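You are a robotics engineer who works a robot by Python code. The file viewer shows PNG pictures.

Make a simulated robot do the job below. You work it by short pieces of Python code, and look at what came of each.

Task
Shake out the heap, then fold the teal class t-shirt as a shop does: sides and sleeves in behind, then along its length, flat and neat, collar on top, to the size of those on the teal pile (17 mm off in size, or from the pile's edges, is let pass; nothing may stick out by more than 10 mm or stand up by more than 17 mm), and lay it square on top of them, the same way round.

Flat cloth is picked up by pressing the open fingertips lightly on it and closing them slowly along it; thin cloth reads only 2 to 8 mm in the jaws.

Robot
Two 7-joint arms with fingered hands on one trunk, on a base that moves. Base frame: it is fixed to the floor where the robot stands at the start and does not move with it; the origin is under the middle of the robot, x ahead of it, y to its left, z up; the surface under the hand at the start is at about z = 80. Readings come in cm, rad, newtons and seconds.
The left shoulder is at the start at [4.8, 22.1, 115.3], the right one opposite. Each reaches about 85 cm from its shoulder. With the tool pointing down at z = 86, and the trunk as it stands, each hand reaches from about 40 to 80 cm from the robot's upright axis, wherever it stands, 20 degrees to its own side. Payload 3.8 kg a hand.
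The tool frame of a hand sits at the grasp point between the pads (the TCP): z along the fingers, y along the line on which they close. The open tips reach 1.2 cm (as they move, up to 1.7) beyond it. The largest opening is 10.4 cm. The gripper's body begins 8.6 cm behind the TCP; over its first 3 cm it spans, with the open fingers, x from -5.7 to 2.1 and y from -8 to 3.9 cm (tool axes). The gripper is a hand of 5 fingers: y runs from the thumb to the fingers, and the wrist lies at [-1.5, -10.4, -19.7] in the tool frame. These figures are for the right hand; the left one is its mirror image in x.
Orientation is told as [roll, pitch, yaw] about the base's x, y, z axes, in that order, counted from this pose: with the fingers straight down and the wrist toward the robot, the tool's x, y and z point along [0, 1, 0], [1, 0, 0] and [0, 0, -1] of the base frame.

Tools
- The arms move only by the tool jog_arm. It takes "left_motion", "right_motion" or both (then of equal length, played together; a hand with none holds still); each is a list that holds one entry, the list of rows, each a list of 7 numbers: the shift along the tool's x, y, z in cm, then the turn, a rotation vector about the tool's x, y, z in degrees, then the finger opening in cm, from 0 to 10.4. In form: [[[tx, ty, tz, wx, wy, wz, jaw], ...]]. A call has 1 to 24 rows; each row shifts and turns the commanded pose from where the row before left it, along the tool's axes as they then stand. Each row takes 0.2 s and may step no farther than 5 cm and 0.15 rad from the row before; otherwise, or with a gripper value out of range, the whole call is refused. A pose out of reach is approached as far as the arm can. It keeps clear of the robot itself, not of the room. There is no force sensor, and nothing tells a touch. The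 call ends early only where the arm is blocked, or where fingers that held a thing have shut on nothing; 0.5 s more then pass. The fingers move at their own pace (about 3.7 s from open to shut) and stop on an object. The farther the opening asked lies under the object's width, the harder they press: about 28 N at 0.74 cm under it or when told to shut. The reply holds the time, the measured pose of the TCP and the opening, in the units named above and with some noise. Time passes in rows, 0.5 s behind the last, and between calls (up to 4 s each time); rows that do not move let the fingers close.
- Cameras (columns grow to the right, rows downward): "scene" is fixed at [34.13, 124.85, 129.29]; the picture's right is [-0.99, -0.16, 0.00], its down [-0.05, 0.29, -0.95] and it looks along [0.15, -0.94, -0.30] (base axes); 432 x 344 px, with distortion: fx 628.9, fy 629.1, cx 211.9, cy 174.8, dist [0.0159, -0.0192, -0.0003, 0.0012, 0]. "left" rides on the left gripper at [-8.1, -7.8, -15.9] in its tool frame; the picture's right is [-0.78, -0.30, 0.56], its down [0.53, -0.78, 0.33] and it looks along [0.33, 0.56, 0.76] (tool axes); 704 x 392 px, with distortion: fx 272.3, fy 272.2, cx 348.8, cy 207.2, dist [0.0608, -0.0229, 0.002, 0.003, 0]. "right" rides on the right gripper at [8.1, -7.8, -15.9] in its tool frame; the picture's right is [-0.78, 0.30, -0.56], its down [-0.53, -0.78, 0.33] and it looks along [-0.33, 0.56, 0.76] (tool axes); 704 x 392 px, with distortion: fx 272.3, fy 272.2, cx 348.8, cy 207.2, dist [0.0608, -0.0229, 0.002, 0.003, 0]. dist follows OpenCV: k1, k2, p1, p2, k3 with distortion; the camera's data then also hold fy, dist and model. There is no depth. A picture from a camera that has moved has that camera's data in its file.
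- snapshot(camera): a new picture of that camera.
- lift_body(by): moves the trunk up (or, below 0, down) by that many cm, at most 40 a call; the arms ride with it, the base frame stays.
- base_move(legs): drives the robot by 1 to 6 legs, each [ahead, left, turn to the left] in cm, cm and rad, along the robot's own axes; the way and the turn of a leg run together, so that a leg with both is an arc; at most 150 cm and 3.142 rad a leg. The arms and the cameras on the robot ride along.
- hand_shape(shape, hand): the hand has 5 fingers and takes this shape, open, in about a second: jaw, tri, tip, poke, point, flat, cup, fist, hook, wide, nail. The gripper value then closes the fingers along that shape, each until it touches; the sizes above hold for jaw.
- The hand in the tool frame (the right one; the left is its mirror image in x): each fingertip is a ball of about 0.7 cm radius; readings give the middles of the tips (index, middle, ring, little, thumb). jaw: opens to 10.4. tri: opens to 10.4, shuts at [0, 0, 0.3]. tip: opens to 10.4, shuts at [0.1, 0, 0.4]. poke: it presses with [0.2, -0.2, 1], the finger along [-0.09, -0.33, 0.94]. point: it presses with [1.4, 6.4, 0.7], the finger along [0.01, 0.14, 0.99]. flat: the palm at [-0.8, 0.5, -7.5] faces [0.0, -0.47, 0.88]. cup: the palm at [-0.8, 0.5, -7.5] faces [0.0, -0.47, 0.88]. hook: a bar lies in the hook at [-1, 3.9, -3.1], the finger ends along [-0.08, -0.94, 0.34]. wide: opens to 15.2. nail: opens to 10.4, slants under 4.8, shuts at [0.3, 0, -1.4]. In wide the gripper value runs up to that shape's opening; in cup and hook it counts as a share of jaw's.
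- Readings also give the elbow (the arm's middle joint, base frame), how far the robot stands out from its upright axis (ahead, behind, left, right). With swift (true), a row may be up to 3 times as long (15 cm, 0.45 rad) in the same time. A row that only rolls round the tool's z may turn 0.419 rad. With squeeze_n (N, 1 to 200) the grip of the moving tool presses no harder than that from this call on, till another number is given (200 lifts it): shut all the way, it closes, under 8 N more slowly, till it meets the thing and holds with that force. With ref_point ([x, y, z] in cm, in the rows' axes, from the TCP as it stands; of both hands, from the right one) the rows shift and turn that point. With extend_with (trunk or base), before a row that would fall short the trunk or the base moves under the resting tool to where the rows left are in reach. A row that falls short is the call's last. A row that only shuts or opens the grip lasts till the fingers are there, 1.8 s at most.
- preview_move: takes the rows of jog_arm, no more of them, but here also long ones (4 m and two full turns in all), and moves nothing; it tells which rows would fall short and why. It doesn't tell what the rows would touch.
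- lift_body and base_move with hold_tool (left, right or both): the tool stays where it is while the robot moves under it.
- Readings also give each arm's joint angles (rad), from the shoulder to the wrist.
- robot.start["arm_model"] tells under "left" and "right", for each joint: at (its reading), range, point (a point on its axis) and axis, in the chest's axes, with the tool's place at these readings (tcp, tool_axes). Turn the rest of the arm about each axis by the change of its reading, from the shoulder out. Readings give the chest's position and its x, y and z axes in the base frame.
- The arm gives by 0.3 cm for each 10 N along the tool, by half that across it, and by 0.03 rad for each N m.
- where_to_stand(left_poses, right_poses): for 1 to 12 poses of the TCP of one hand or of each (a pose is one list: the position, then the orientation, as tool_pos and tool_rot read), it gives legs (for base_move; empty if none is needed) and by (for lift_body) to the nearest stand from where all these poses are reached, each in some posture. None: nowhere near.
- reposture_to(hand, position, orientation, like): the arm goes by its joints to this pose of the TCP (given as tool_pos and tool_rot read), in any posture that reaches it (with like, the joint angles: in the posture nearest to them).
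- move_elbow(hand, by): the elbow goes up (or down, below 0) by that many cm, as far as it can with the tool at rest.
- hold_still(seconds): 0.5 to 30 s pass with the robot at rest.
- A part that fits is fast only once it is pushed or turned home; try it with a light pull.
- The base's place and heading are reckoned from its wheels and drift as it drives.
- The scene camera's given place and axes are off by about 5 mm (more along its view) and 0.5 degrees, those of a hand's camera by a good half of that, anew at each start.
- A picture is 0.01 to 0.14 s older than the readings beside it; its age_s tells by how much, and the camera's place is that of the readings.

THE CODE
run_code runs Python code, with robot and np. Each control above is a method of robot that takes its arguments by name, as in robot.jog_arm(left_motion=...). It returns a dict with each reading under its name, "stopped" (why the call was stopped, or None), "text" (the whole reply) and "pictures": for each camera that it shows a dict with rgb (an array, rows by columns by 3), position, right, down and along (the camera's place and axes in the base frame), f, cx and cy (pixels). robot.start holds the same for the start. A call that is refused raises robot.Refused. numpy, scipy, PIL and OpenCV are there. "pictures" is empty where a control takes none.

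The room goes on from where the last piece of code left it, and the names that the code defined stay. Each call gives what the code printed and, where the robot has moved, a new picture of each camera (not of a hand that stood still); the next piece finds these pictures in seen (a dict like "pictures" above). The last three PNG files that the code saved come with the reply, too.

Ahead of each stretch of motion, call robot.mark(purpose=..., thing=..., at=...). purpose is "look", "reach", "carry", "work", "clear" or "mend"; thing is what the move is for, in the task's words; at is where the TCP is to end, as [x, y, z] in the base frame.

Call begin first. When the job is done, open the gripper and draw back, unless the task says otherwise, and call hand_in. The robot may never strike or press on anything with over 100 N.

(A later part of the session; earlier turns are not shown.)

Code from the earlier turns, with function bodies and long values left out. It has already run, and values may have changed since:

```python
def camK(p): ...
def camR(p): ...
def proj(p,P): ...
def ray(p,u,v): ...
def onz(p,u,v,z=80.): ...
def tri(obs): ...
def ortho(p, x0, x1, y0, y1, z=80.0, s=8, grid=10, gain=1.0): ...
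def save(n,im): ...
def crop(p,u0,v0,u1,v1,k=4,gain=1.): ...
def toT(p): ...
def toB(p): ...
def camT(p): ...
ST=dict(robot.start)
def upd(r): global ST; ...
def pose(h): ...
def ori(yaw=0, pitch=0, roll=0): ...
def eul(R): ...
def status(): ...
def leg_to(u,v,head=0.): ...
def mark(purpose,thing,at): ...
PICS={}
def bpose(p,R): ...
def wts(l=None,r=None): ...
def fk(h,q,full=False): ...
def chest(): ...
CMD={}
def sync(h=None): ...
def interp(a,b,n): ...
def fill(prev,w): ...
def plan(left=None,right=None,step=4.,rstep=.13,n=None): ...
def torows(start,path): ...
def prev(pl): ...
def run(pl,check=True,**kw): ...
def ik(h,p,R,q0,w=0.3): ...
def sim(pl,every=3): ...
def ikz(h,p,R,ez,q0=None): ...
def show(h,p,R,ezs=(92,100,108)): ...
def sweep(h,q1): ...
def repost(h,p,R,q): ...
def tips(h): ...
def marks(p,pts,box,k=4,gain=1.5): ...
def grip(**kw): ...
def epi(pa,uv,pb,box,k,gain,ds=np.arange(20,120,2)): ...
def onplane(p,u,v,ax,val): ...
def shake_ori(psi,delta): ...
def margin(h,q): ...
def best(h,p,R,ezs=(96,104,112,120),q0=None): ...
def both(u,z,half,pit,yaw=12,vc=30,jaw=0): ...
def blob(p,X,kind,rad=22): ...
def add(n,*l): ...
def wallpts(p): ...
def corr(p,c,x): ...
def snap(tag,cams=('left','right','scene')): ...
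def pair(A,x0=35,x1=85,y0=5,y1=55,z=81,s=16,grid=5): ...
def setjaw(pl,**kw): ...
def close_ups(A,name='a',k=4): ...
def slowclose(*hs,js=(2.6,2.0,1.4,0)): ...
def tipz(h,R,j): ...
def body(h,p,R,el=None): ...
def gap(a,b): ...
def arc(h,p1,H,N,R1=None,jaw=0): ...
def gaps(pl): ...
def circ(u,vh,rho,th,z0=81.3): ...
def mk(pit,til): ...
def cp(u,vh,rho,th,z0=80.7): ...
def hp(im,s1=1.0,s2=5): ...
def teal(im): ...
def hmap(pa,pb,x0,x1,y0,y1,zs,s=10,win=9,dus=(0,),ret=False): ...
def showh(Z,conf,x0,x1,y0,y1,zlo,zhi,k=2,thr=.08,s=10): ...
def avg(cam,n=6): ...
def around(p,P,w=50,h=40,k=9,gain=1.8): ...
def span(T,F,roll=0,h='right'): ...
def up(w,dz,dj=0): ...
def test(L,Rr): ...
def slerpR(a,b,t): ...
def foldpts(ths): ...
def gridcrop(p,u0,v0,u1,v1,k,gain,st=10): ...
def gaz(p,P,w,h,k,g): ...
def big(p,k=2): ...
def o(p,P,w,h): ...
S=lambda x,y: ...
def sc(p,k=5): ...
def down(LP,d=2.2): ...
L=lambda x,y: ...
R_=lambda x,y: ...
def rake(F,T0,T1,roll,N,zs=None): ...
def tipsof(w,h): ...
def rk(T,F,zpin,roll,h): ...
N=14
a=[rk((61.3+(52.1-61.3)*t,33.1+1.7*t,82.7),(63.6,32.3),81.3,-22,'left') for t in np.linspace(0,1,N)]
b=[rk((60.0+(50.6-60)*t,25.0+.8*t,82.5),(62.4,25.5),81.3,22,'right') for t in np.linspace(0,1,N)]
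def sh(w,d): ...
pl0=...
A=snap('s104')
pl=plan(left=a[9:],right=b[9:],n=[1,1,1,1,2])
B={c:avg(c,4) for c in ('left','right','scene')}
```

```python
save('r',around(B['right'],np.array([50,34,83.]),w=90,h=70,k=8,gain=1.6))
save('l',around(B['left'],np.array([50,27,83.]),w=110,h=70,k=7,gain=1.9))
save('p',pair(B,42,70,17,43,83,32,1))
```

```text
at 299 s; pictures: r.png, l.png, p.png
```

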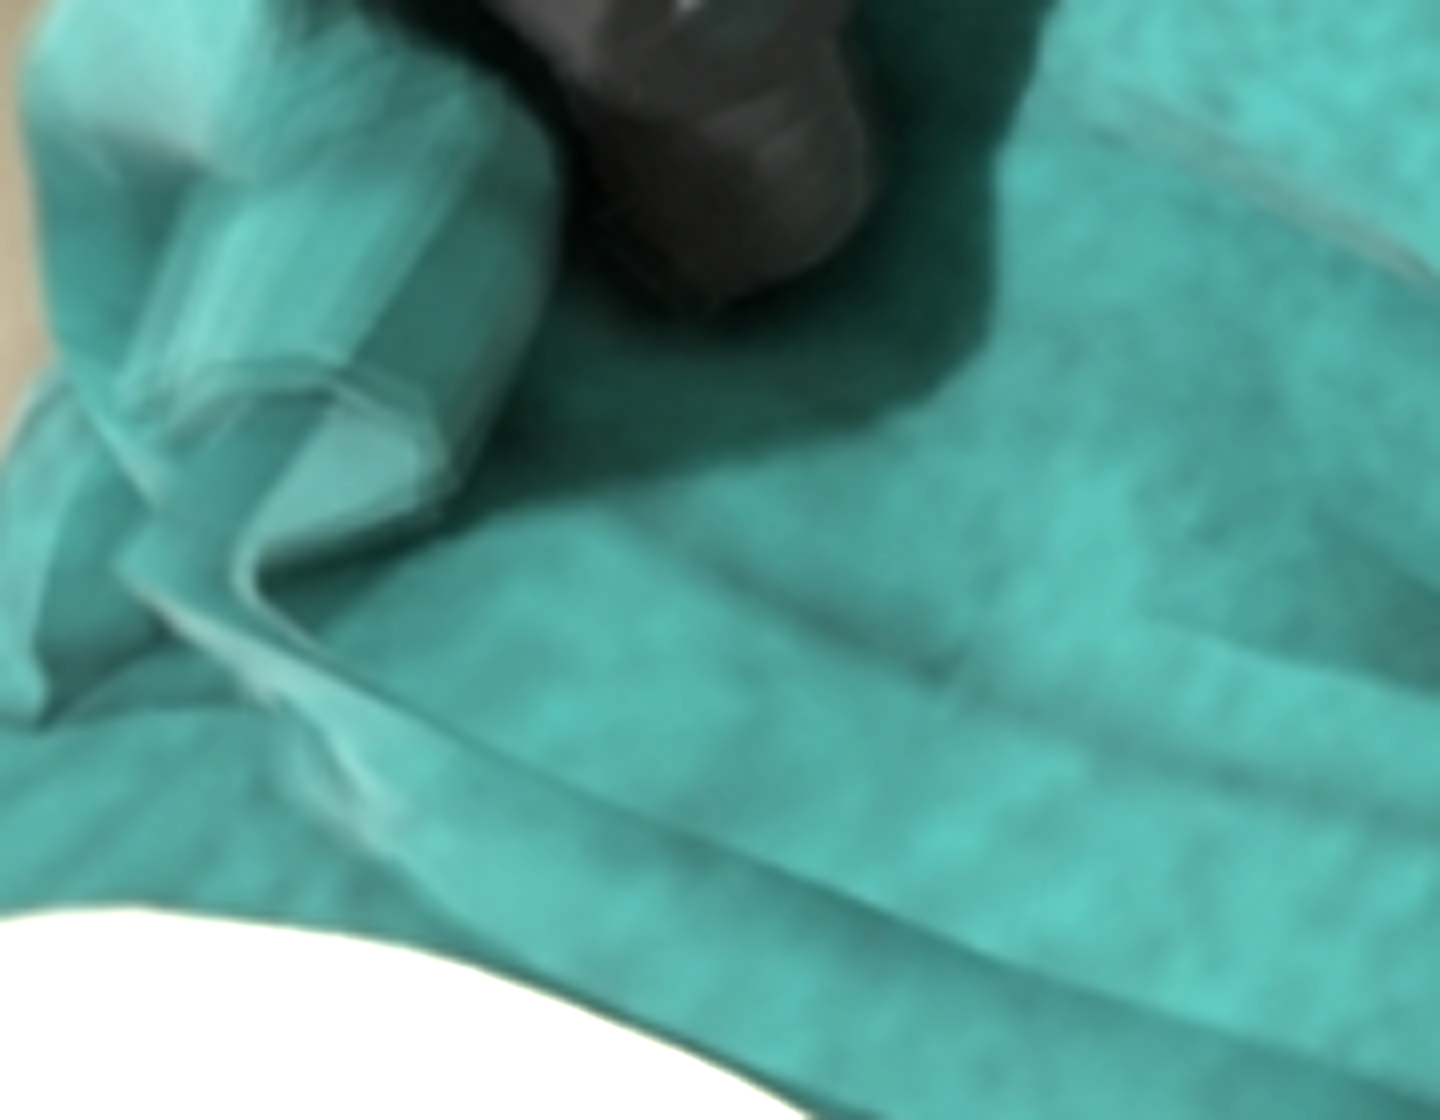

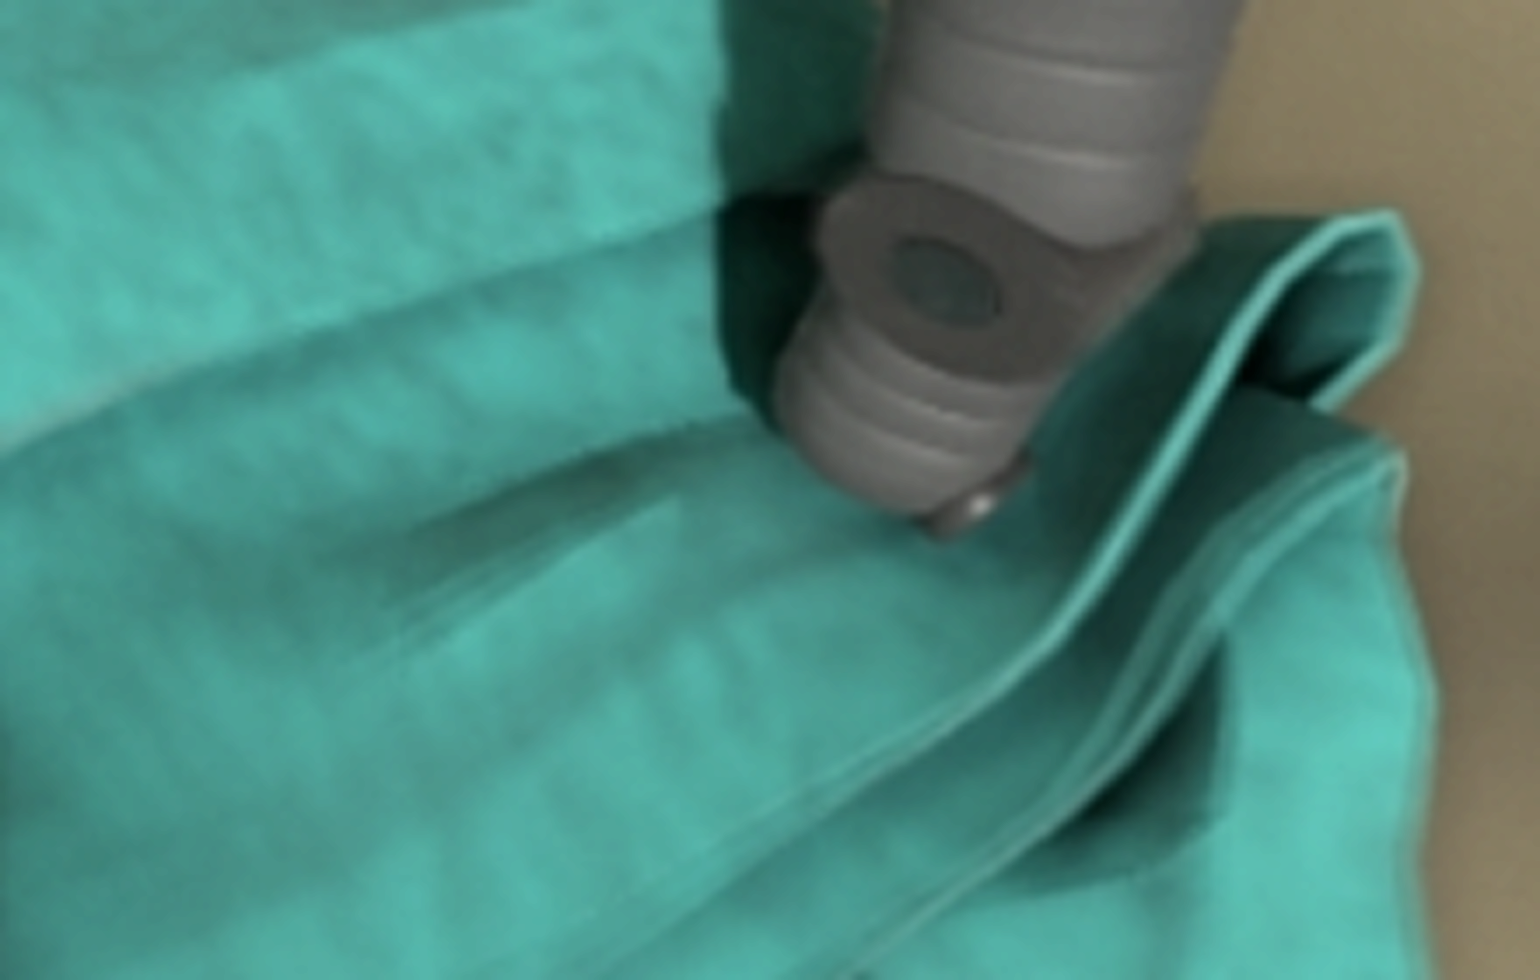

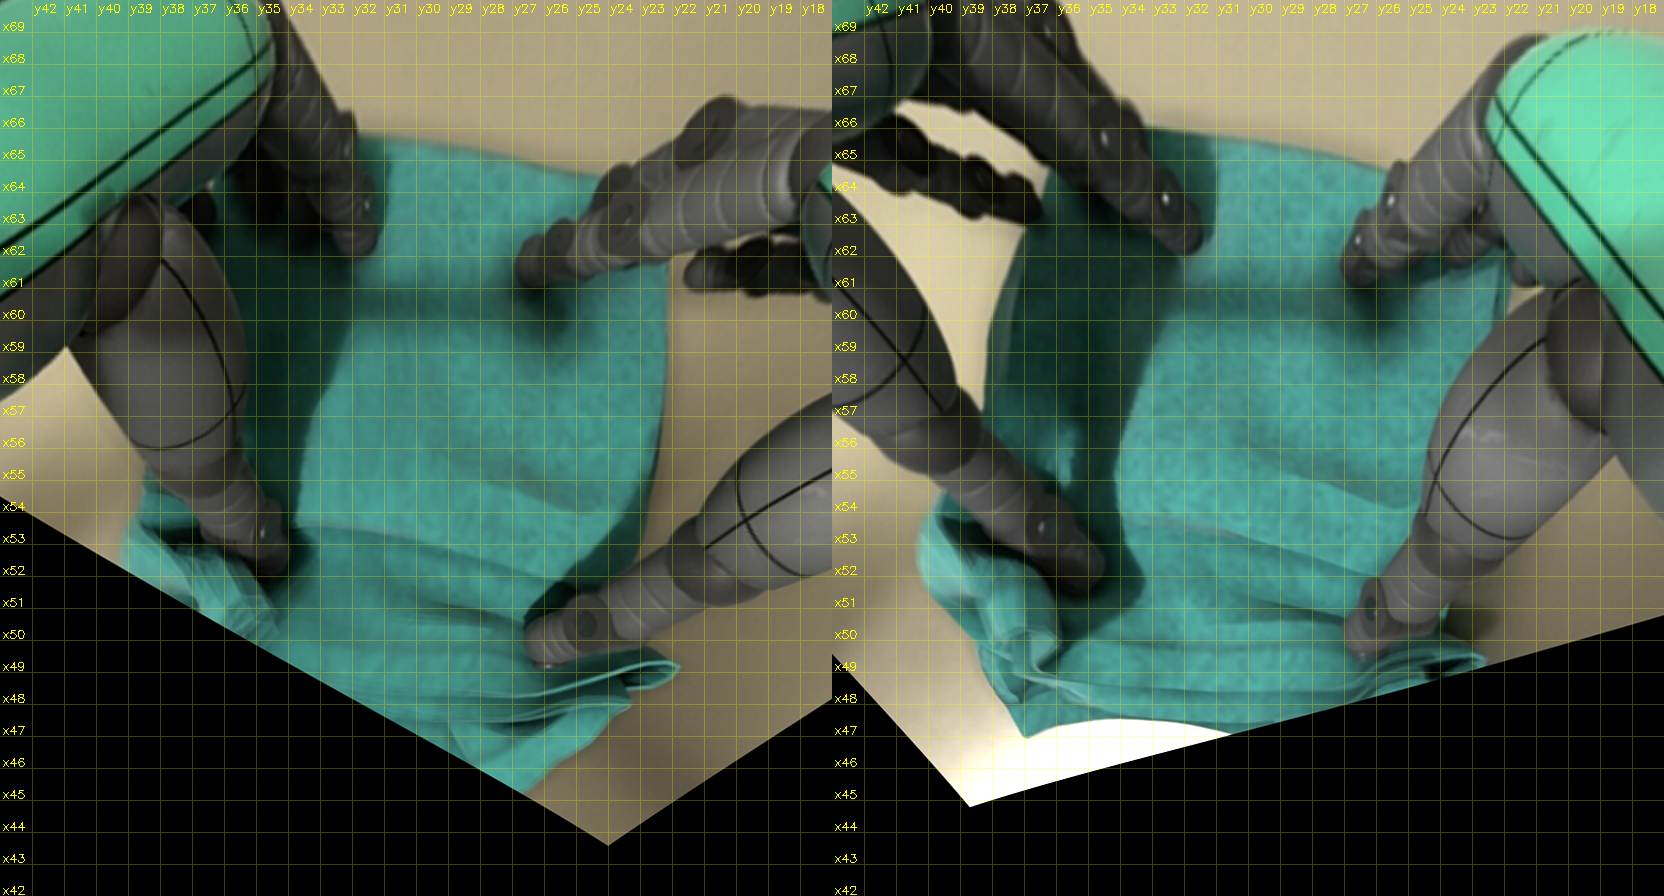

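```python
def inch(T0,F0,F1,T1,zp0,zp1,roll,h,zl=84.3):
    w=[rk(T0,F0,zp0+.8,roll,h),rk(T0,F0,zl-.6,roll,h)]
    for t in np.linspace(0,1,10)[1:]:
        F=np.array(F0)*(1-t)+np.array(F1)*t; w.append(rk(T0,F,zl-(.6 if t>.95 else 0),roll,h))
    w+= [rk(T0,F1,zp1+1,roll,h),rk(T0,F1,zp1,roll,h)]
    for t in np.linspace(0,1,11)[1:]:
        w.append(rk(np.array(T0)*(1-t)+np.array(T1)*t,F1,zp1,roll,h))
    return w
a=inch((52.3,34.8,82.7),(63.6,32.3),(57.6,32.9),(47.6,38.0,82.2),81.3,81.7,-22,'left')
b=inch((50.5,25.8,82.6),(62.4,25.5),(56.2,26.5),(45.6,24.2,81.8),81.3,81.7,22,'right')
print([round(x[2],1) for x in a]);print([eul(x[1]).round(0) for x in a[::4]])
pl=plan(left=a,right=b);gaps(pl);print(len(pl['left']));prev(pl)
```

```text
[np.float64(10.0), np.float64(10.1), np.float64(9.6), np.float64(8.9), np.float64(8.3), np.float64(7.6), np.float64(7.0), np.float64(6.4), np.float64(5.7), np.float64(5.1), np.float64(4.3), np.float64(4.1), np.float64(4.1), np.float64(4.6), np.float64(5.2), np.float64(5.7), np.float64(6.3), np.float64(6.9), np.float64(7.4), np.float64(8.0), np.float64(8.5), np.float64(9.1), np.float64(9.7)]
[array([-22.,  -1., -12.]), array([-22., -14., -14.]), array([-22., -19., -17.]), array([-22.,   2., -20.]), array([-22.,   0., -24.]), array([-22.,  -1., -26.])]
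gaps [2.8, 3.1, 3.3, 3.6, 3.9, 4.2, 4.5, 4.7, 4.6, 4.6, 4.5, 4.4, 4.4, 4.4, 4.3, 4.3, 4.5, 4.7, 4.9, 5.1, 5.3, 5.5, 5.8, 6.0, 6.2, 6.4]
26
preview 26 rows: ok
at 302 s; pictures: scene, right
```

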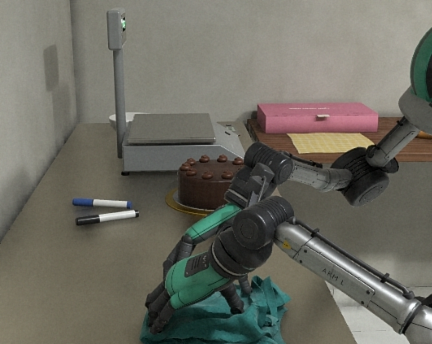

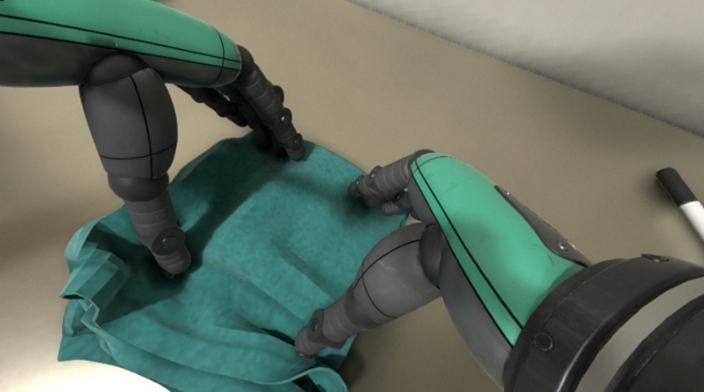

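```python
r=robot.snapshot(camera='left'); print(list(r.keys())); 
try: upd(r)
except Exception as e: print(e)
status(); print(ST['left_fingertips'],ST['right_fingertips'])
print(tips('left').round(1),tips('right').round(1),sep='\n')
B={c:avg(c,4) for c in ('left','right','scene')};PICS['s106']=B
save('s',gridcrop(B['scene'],110,230,330,344,7,1.5,20))
save('p',pair(B,42,70,17,43,83,32,1))
```

```text
['stopped', 'text', 'taken', 'pictures']
left [57.89 33.78 82.8 ] rpy [-21.9   3.2 -12.3] open 9.43 elbow [25. 63. 92.] q [0.623, 0.51, -0.592, 1.833, 0.728, -1.225, 0.607]
right [56.53 25.65 82.62] rpy [21.9  2.3 -1.9] open 9.72 elbow [25. -6. 91.] q [0.606, 0.463, -0.717, 1.941, 0.414, -1.29, 1.023]
base [ 5.6 28. ] 0.003 chest [  6.6  27.9 115. ] t 299.0 stopped None
[[-0.63, 5.24, 0.39], [1.04, 5.9, 0.31], [2.65, 6.31, -0.22], [4.21, 4.89, -1.57], [0.02, -5.41, 0.28]] [[0.57, 5.6, 0.47], [-1.11, 6.7, 0.2], [-2.79, 6.79, -0.3], [-4.28, 5.48, -1.77], [0.01, -6.45, -0.11]]
[[62.8 32.  82.4]
 [63.8 33.4 81.8]
 [64.5 34.9 81.7]
 [63.6 37.1 82.4]
 [52.6 34.9 82.8]]
[[62.1 26.2 82.2]
 [63.2 24.5 81.8]
 [63.2 22.7 81.6]
 [61.8 20.8 82.4]
 [50.1 25.8 83. ]]
at 305 s; pictures: s.png, p.png
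```

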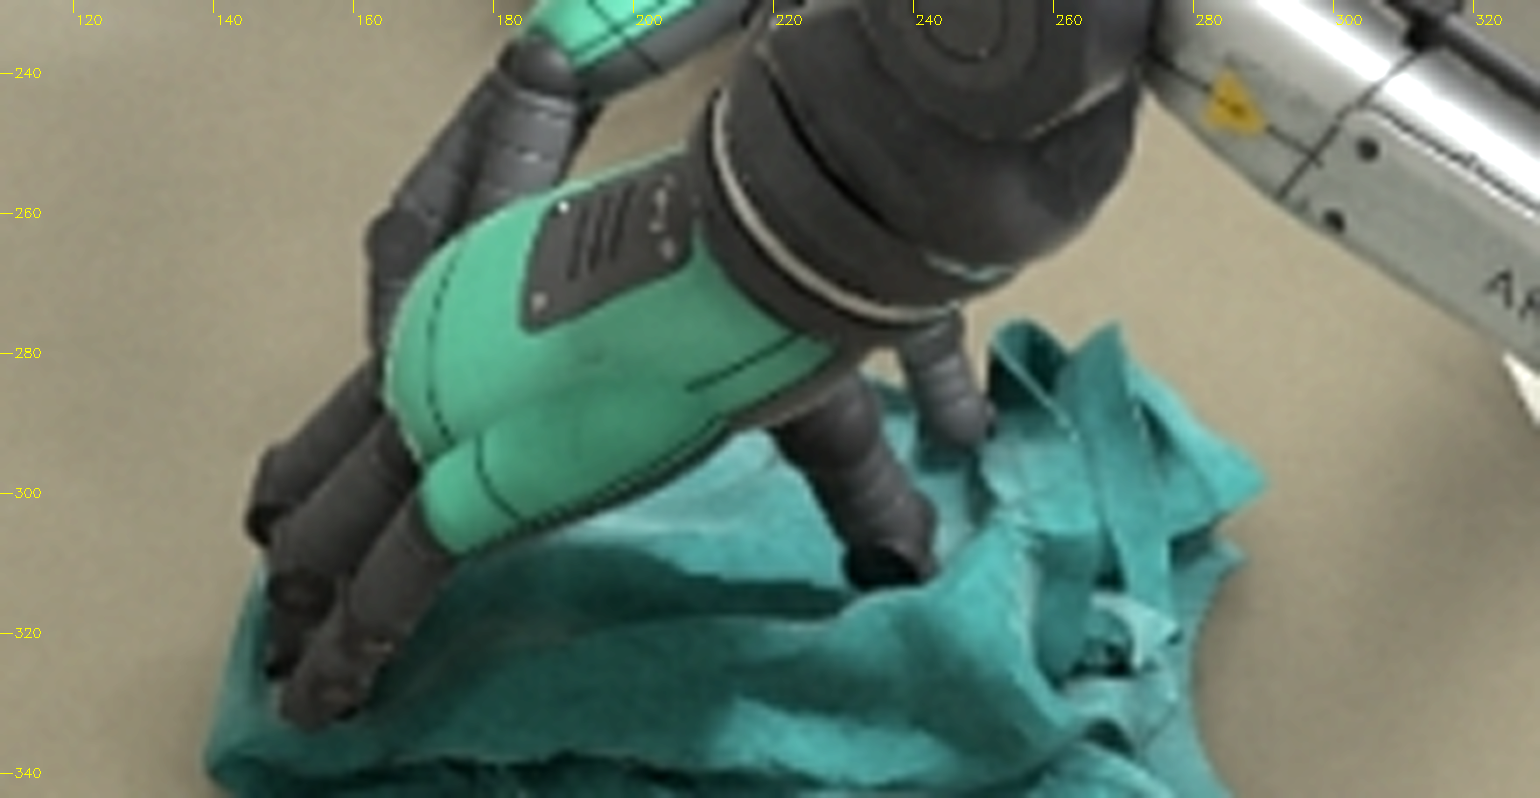

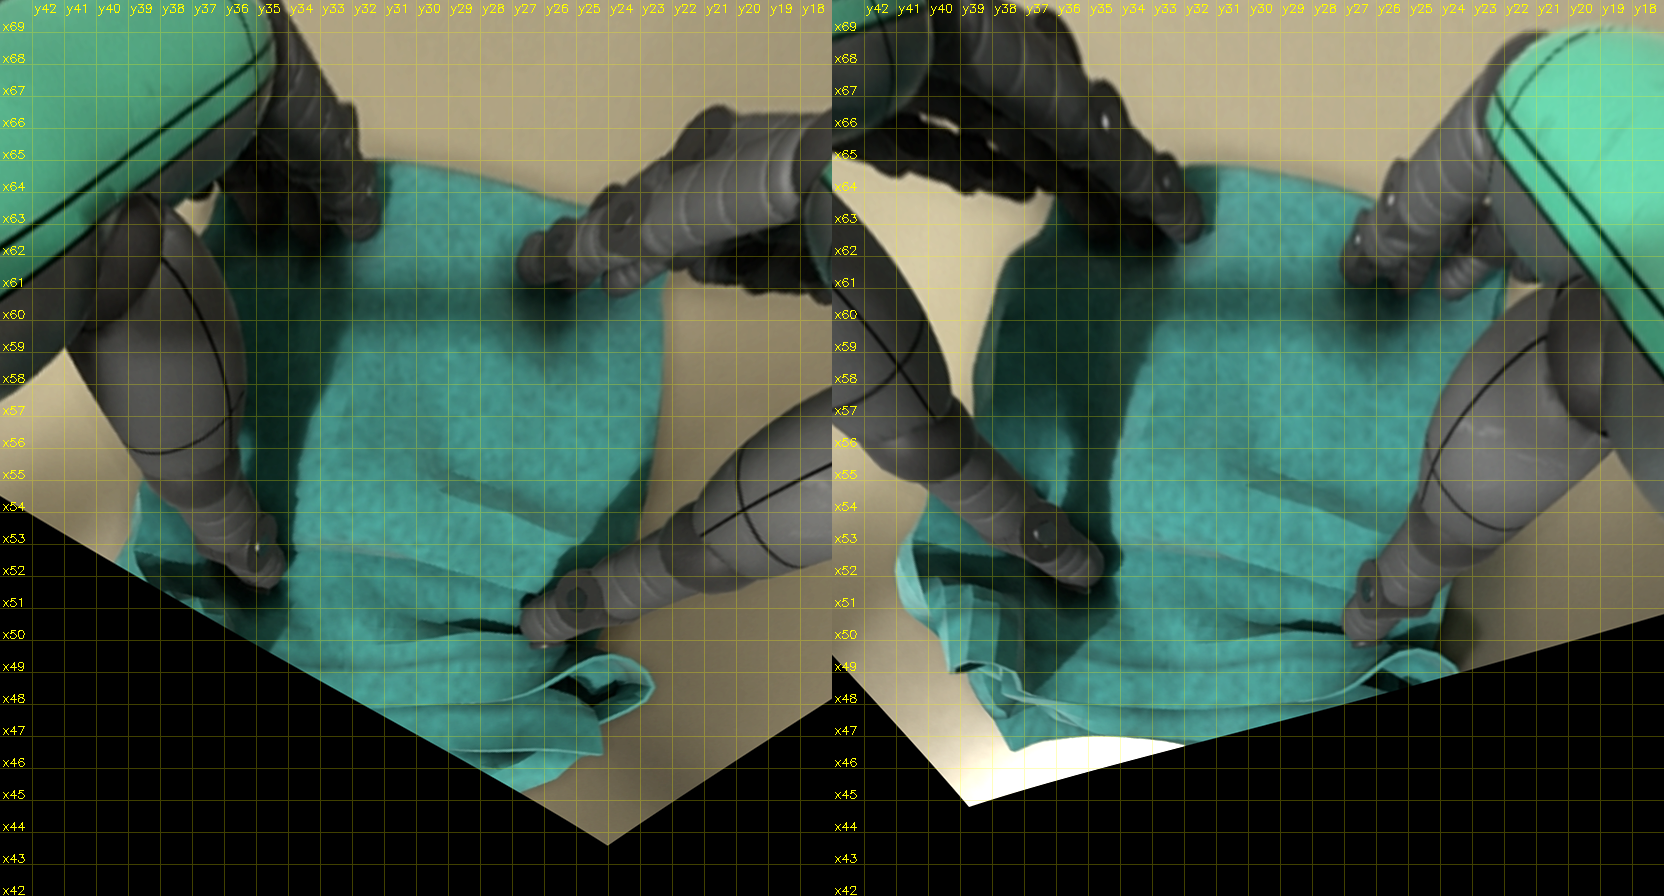

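```python
a=inch((52.1,34.8,82.8),(63.6,32.3),(57.3,33.0),(47.4,38.2,82.2),81.3,81.8,-22,'left')
b=inch((50.6,25.8,82.7),(62.4,25.5),(55.8,26.6),(45.4,24.4,81.8),81.3,81.8,22,'right')
mark('work','teal class t-shirt',[51.5,30.5,82.5])
pl=plan(left=a,right=b)
r=run(pl)
print(tips('left').round(1),tips('right').round(1),sep='\n')
B={c:avg(c,4) for c in ('left','right','scene')};PICS['s107']=B
save('s',gridcrop(B['scene'],110,230,330,344,7,1.5,20))
save('l',np.clip(big(B['left'],2)*1.7,0,255).astype(np.uint8)); save('r',np.clip(big(B['right'],2)*1.3,0,255).astype(np.uint8))
```

```text
preview 26 rows: ok
left err [0.06 0.12 0.05] 0.5 tips [[-0.67, 5.53, 0.43], [1.14, 5.57, 0.35], [2.77, 6.39, -0.19], [4.26, 5.17, -1.65], [-0.04, -5.56, 0.31]]
right err [0.04 0.14 0.14] 0.6 tips [[0.59, 5.3, 0.44], [-1.04, 5.21, 0.39], [-2.66, 5.85, -0.04], [-4.29, 5.29, -1.71], [0.01, -5.38, 0.3]]
left [52.46 35.84 82.71] rpy [-22.   -2.1 -28.1] open 9.65 elbow [21. 68. 94.] q [0.503, 0.719, -0.562, 1.983, 1.002, -1.077, 0.319]
right [50.65 25.5  82.59] rpy [22.3 -4.2 11.4] open 9.31 elbow [ 21. -11.  93.] q [0.51, 0.684, -0.771, 2.15, 0.49, -1.08, 0.932]
base [ 5.6 28. ] 0.004 chest [  6.6  27.9 115. ] t 311.1 stopped None
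[[57.  32.5 82.8]
 [57.8 34.  82.2]
 [59.4 35.1 82.1]
 [59.2 37.4 82.8]
 [47.5 38.3 82.2]]
[[55.7 27.3 82.8]
 [56.  25.7 82.2]
 [56.9 24.2 82. ]
 [56.7 22.  82.9]
 [45.4 24.6 81.9]]
at 311 s; pictures: scene, right, left, s.png, l.png, r.png
```

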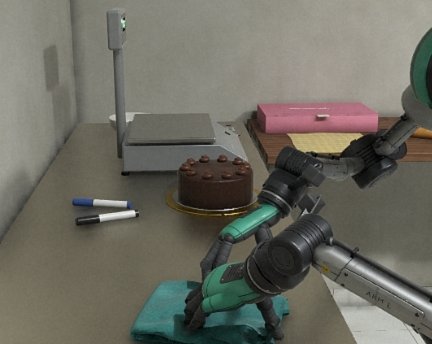

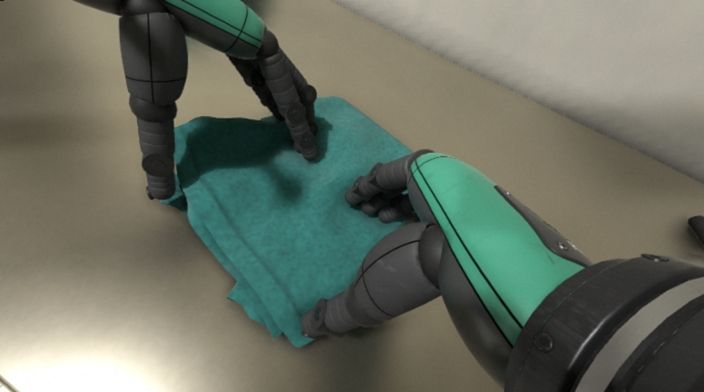

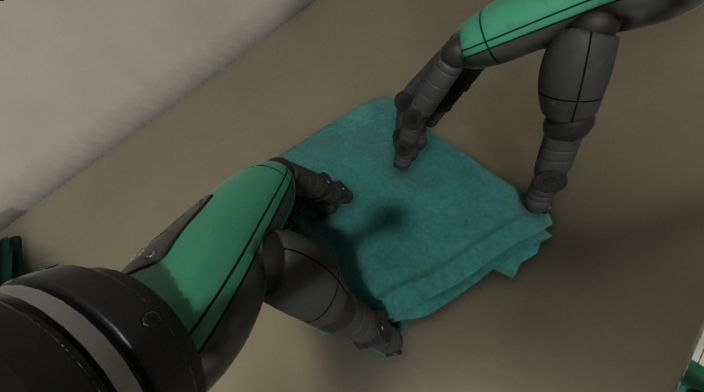

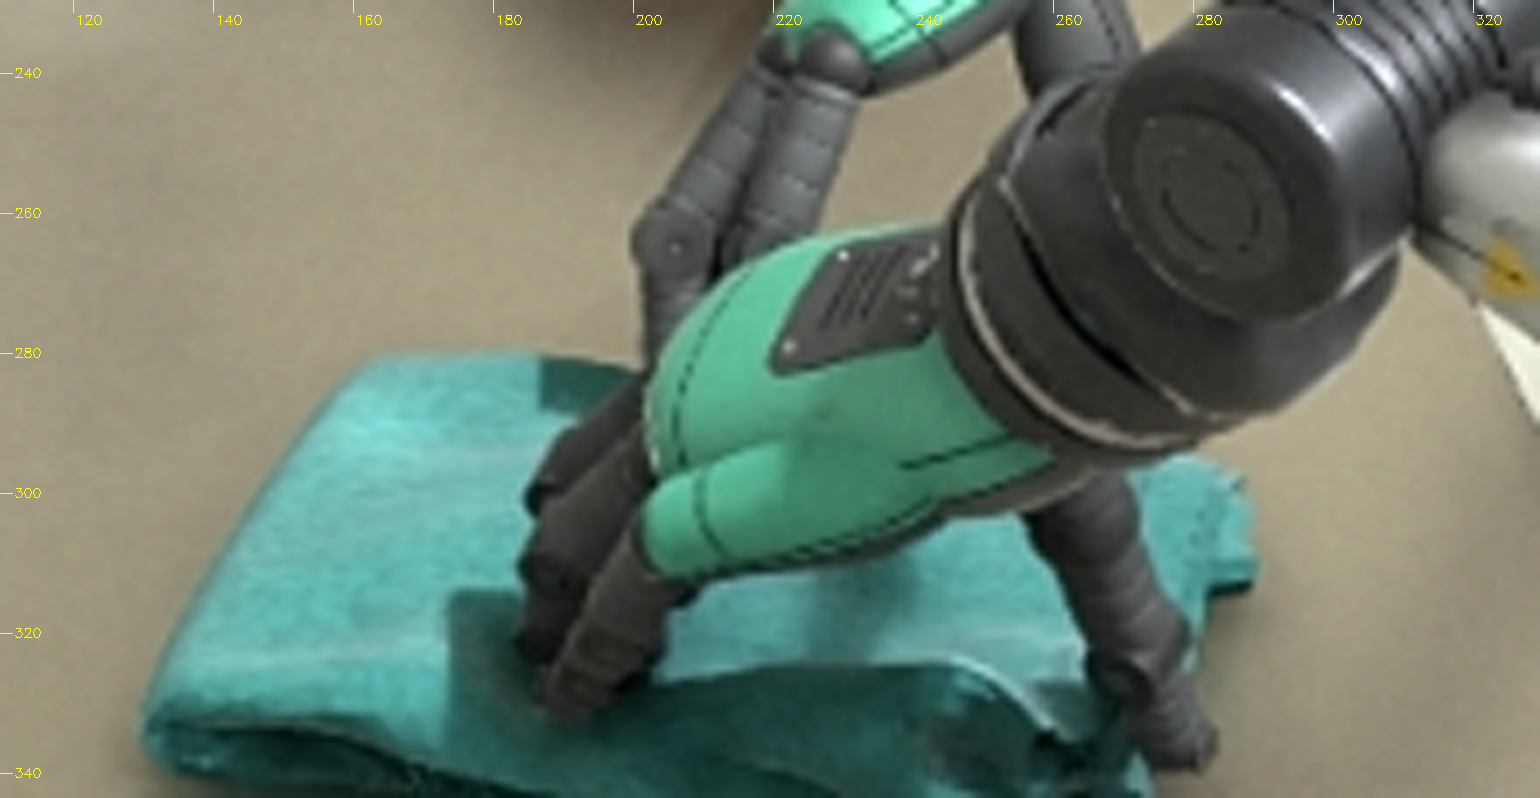

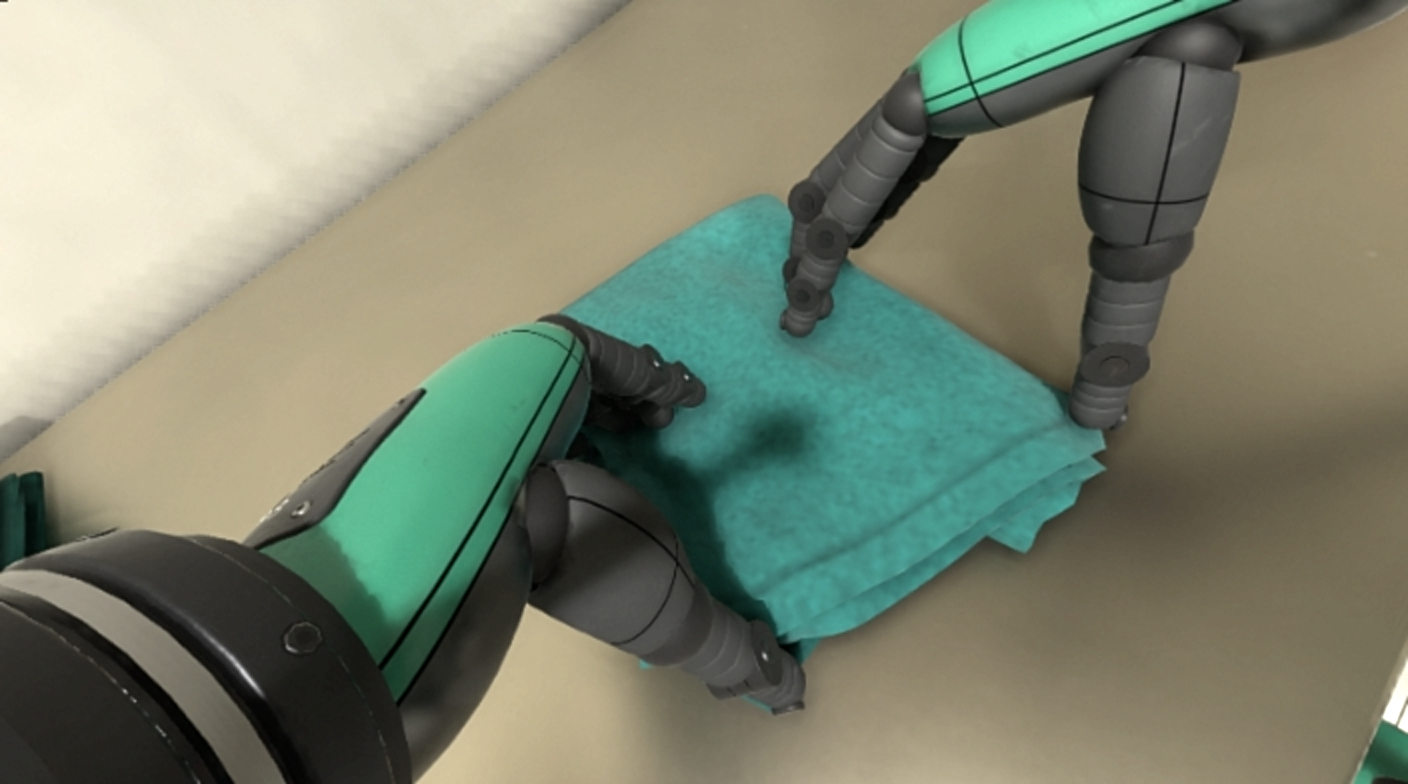

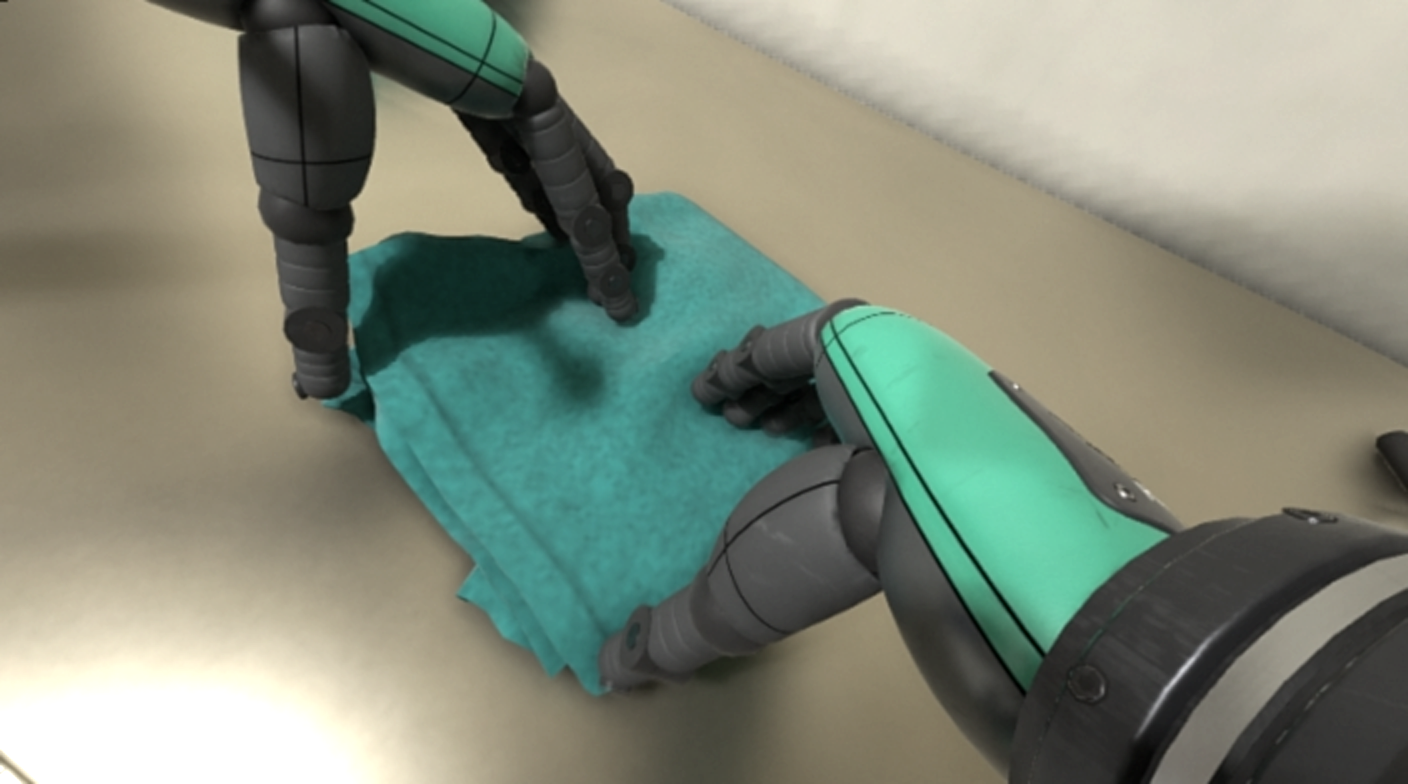

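```python
mark('reach','teal class t-shirt',[58,30,92])
wl=[sh(CMD['left'],(0,0,1.2)),sh(CMD['left'],(0,0,3.5)),(np.array([58,37.3,92.]),ori(-18,-3,-10),7.0)]
wr=[sh(CMD['right'],(0,0,1.2)),sh(CMD['right'],(0,0,3.5)),(np.array([57,23.3,92.]),ori(12,-3,10),7.0)]
pl=plan(left=wl,right=wr,step=[.6,1.2,1.8]);gaps(pl)
r=run(pl)
B={c:avg(c,6) for c in ('left','right','scene')};PICS['s108']=B
save('s',gridcrop(B['scene'],110,230,330,344,7,1.5,20))
save('p',pair(B,40,72,16,46,82,28,1))
Z,conf,du=hmap(B['left'],B['right'],42,70,17,43,np.arange(80,87,.15),win=6,dus=(0,))
save('h',showh(Z,conf,42,70,17,43,80,87,4))
```

```text
gaps [6.4, 6.4, 6.4, 6.4, 7.1, 7.7, 6.9, 6.0, 5.1, 4.3]
preview 10 rows: ok
left err [0.08 0.08 0.06] 0.3 tips [[-0.63, 4.15, 0.45], [1.08, 4.1, 0.37], [2.66, 4.31, -0.05], [4.3, 4.48, -1.32], [0.02, -3.76, 0.37]]
right err [0.04 0.17 0.08] 0.3 tips [[0.54, 3.88, 0.4], [-1.12, 4.01, 0.42], [-2.74, 4.26, -0.01], [-4.28, 4.42, -1.24], [-0.01, -3.71, 0.33]]
left [58.08 37.38 92.06] rpy [-10.2  -2.9 -18.1] open 6.6 elbow [27. 66. 97.] q [0.801, 0.646, -0.606, 1.998, 0.785, -1.375, 0.555]
right [57.04 23.47 92.08] rpy [10.3 -3.1 12. ] open 6.55 elbow [30. -8. 97.] q [0.887, 0.574, -0.771, 2.032, 0.628, -1.438, 0.817]
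base [ 5.6 28. ] 0.003 chest [  6.7  27.9 115. ] t 314.3 stopped None
at 314 s; pictures: scene, right, left, s.png, p.png, h.png
```

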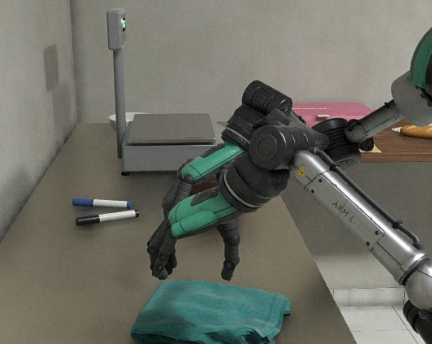

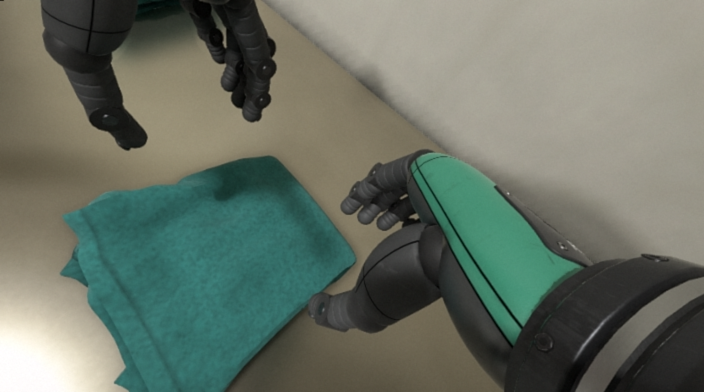

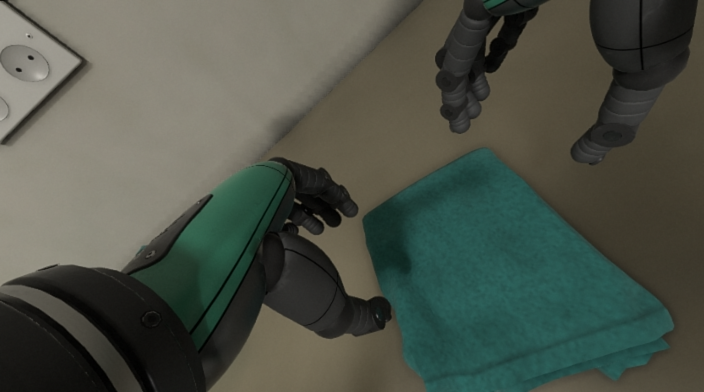

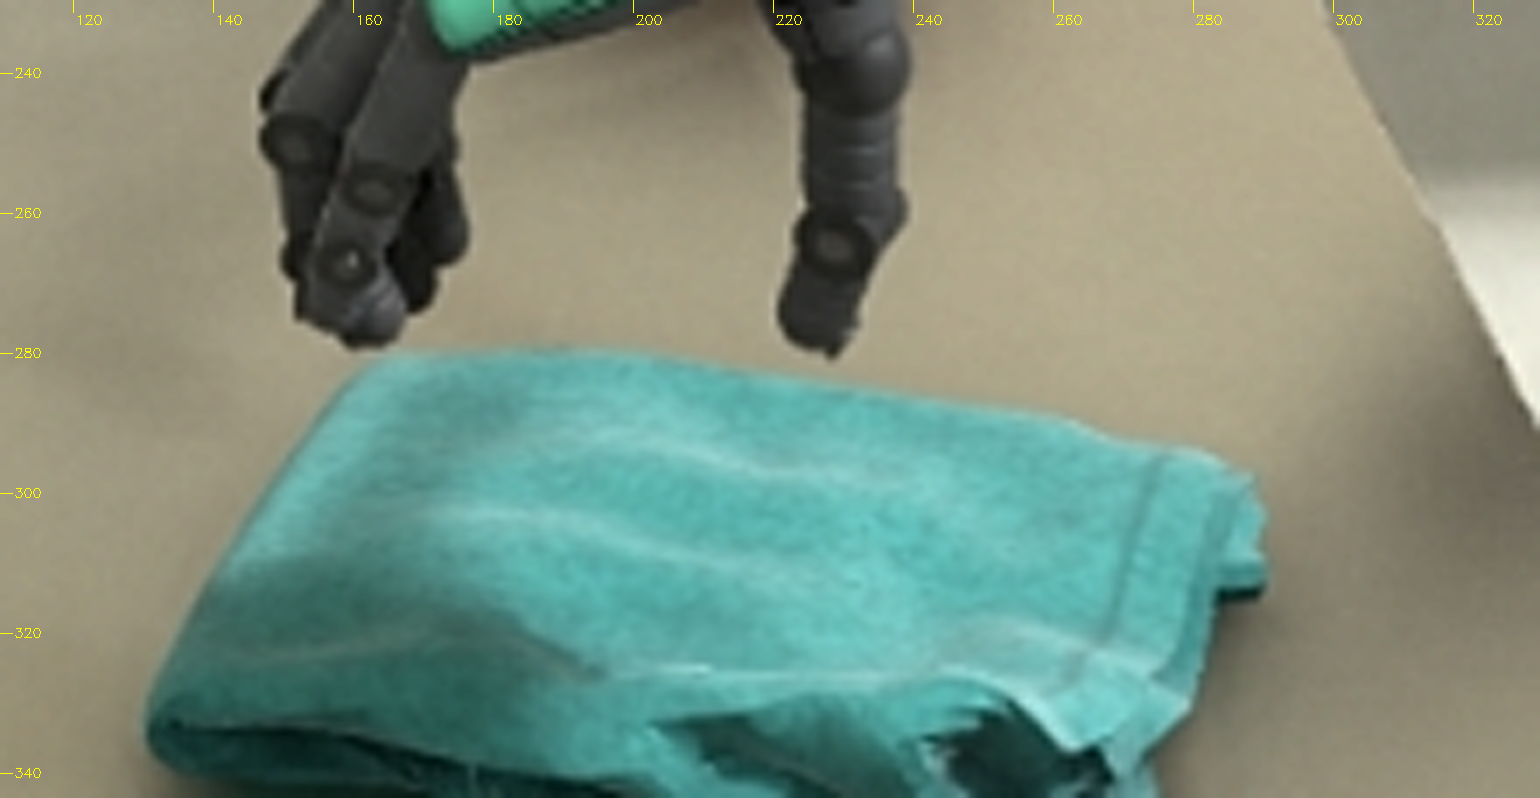

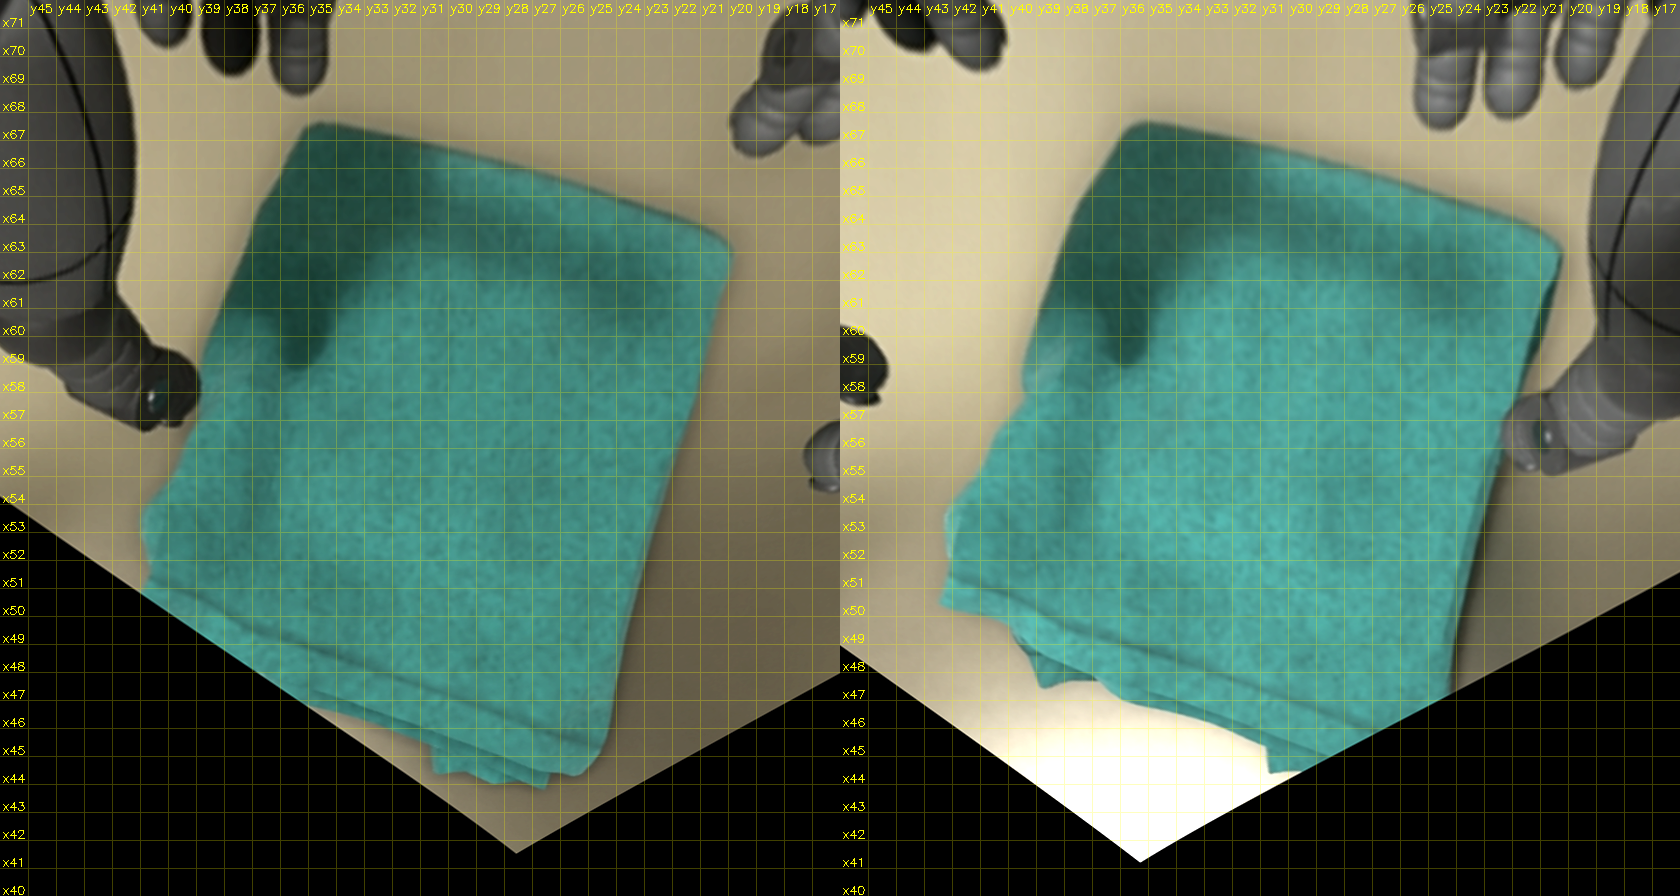

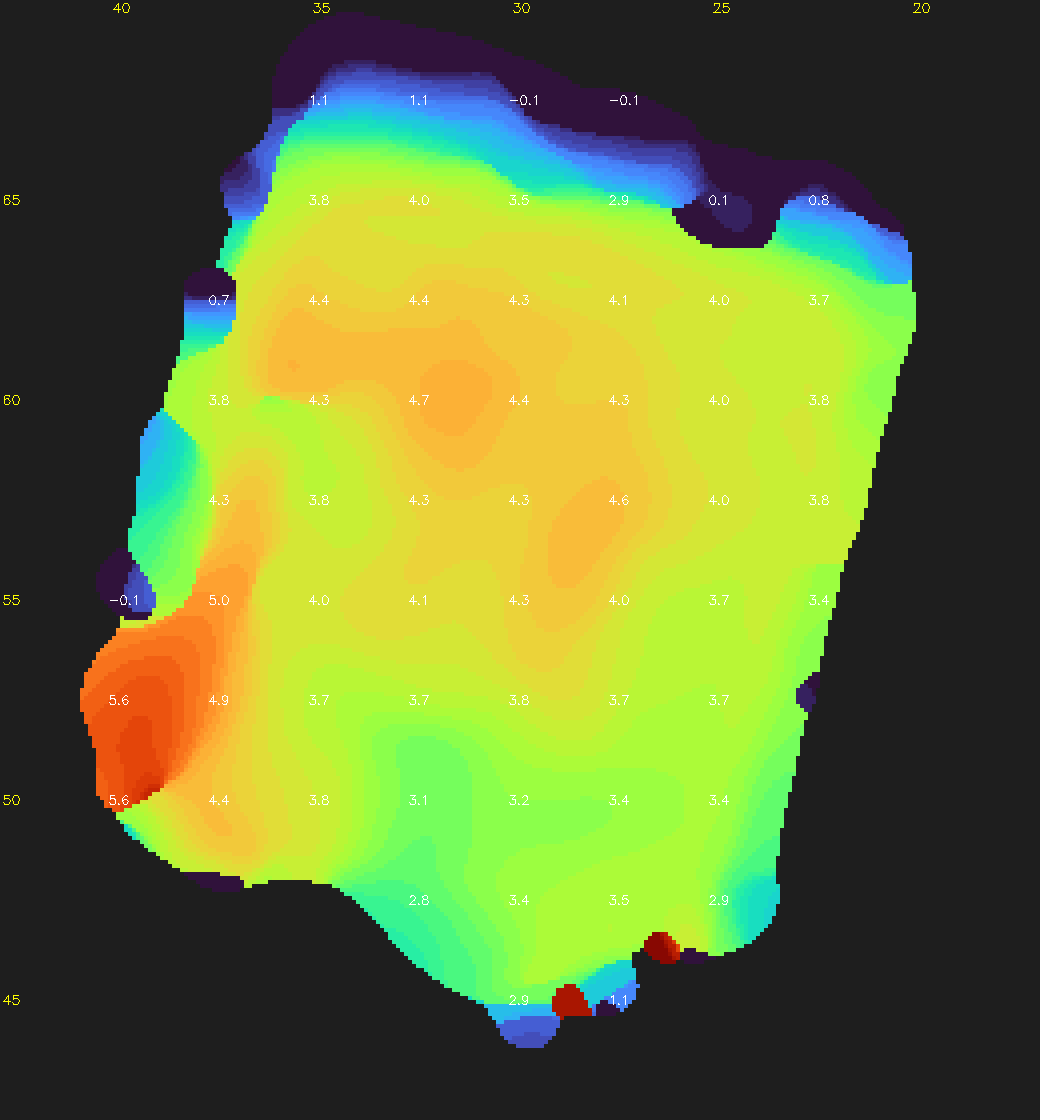

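```python
B={c:avg(c,10) for c in ('left','right','scene')};PICS['s108']=B
save('r',around(B['right'],np.array([50,35,83.]),w=80,h=90,k=7,gain=1.6))
save('s',gridcrop(B['scene'],180,280,300,344,14,1.8,10))
save('l',around(B['left'],np.array([47,29,82.]),w=130,h=60,k=6,gain=2.1))
print(list(PICS.keys()))
```

```text
['start', 's1', 's2', 's3', 's4', 's5', 's6', 's7', 's8', 's9', 's10', 's11', 's12', 's13', 's14', 's15', 's16', 's17', 's18', 's19', 's20', 's21', 's22', 's23', 's24', 's25', 's26', 's27', 's28', 's29', 's30', 's31', 's32', 's33', 's34', 's35', 's36', 's37', 's38', 's39', 's40', 's41', 's42', 's43', 's44', 's45', 's46', 's47', 's48', 's49', 's50', 's51', 's52', 's53', 's54', 's55', 's56', 's57', 's58', 's59', 's60', 's61', 's62', 's63', 's64', 's65', 's66', 's67', 's68', 's69', 's70', 's71', 's72', 's73', 's74', 's75', 's76', 's77', 's78', 's79', 's80', 's81', 's82', 's83', 's84', 's85', 's86', 's87', 's88', 's89', 's90', 's91', 's92', 's93', 's93a', 's94', 's95', 's96', 's97', 's97a', 's98', 's99', 's100', 's101', 's102', 's103', 's104', 's105', 's106', 's107', 's108']
at 314 s; pictures: r.png, s.png, l.png
```

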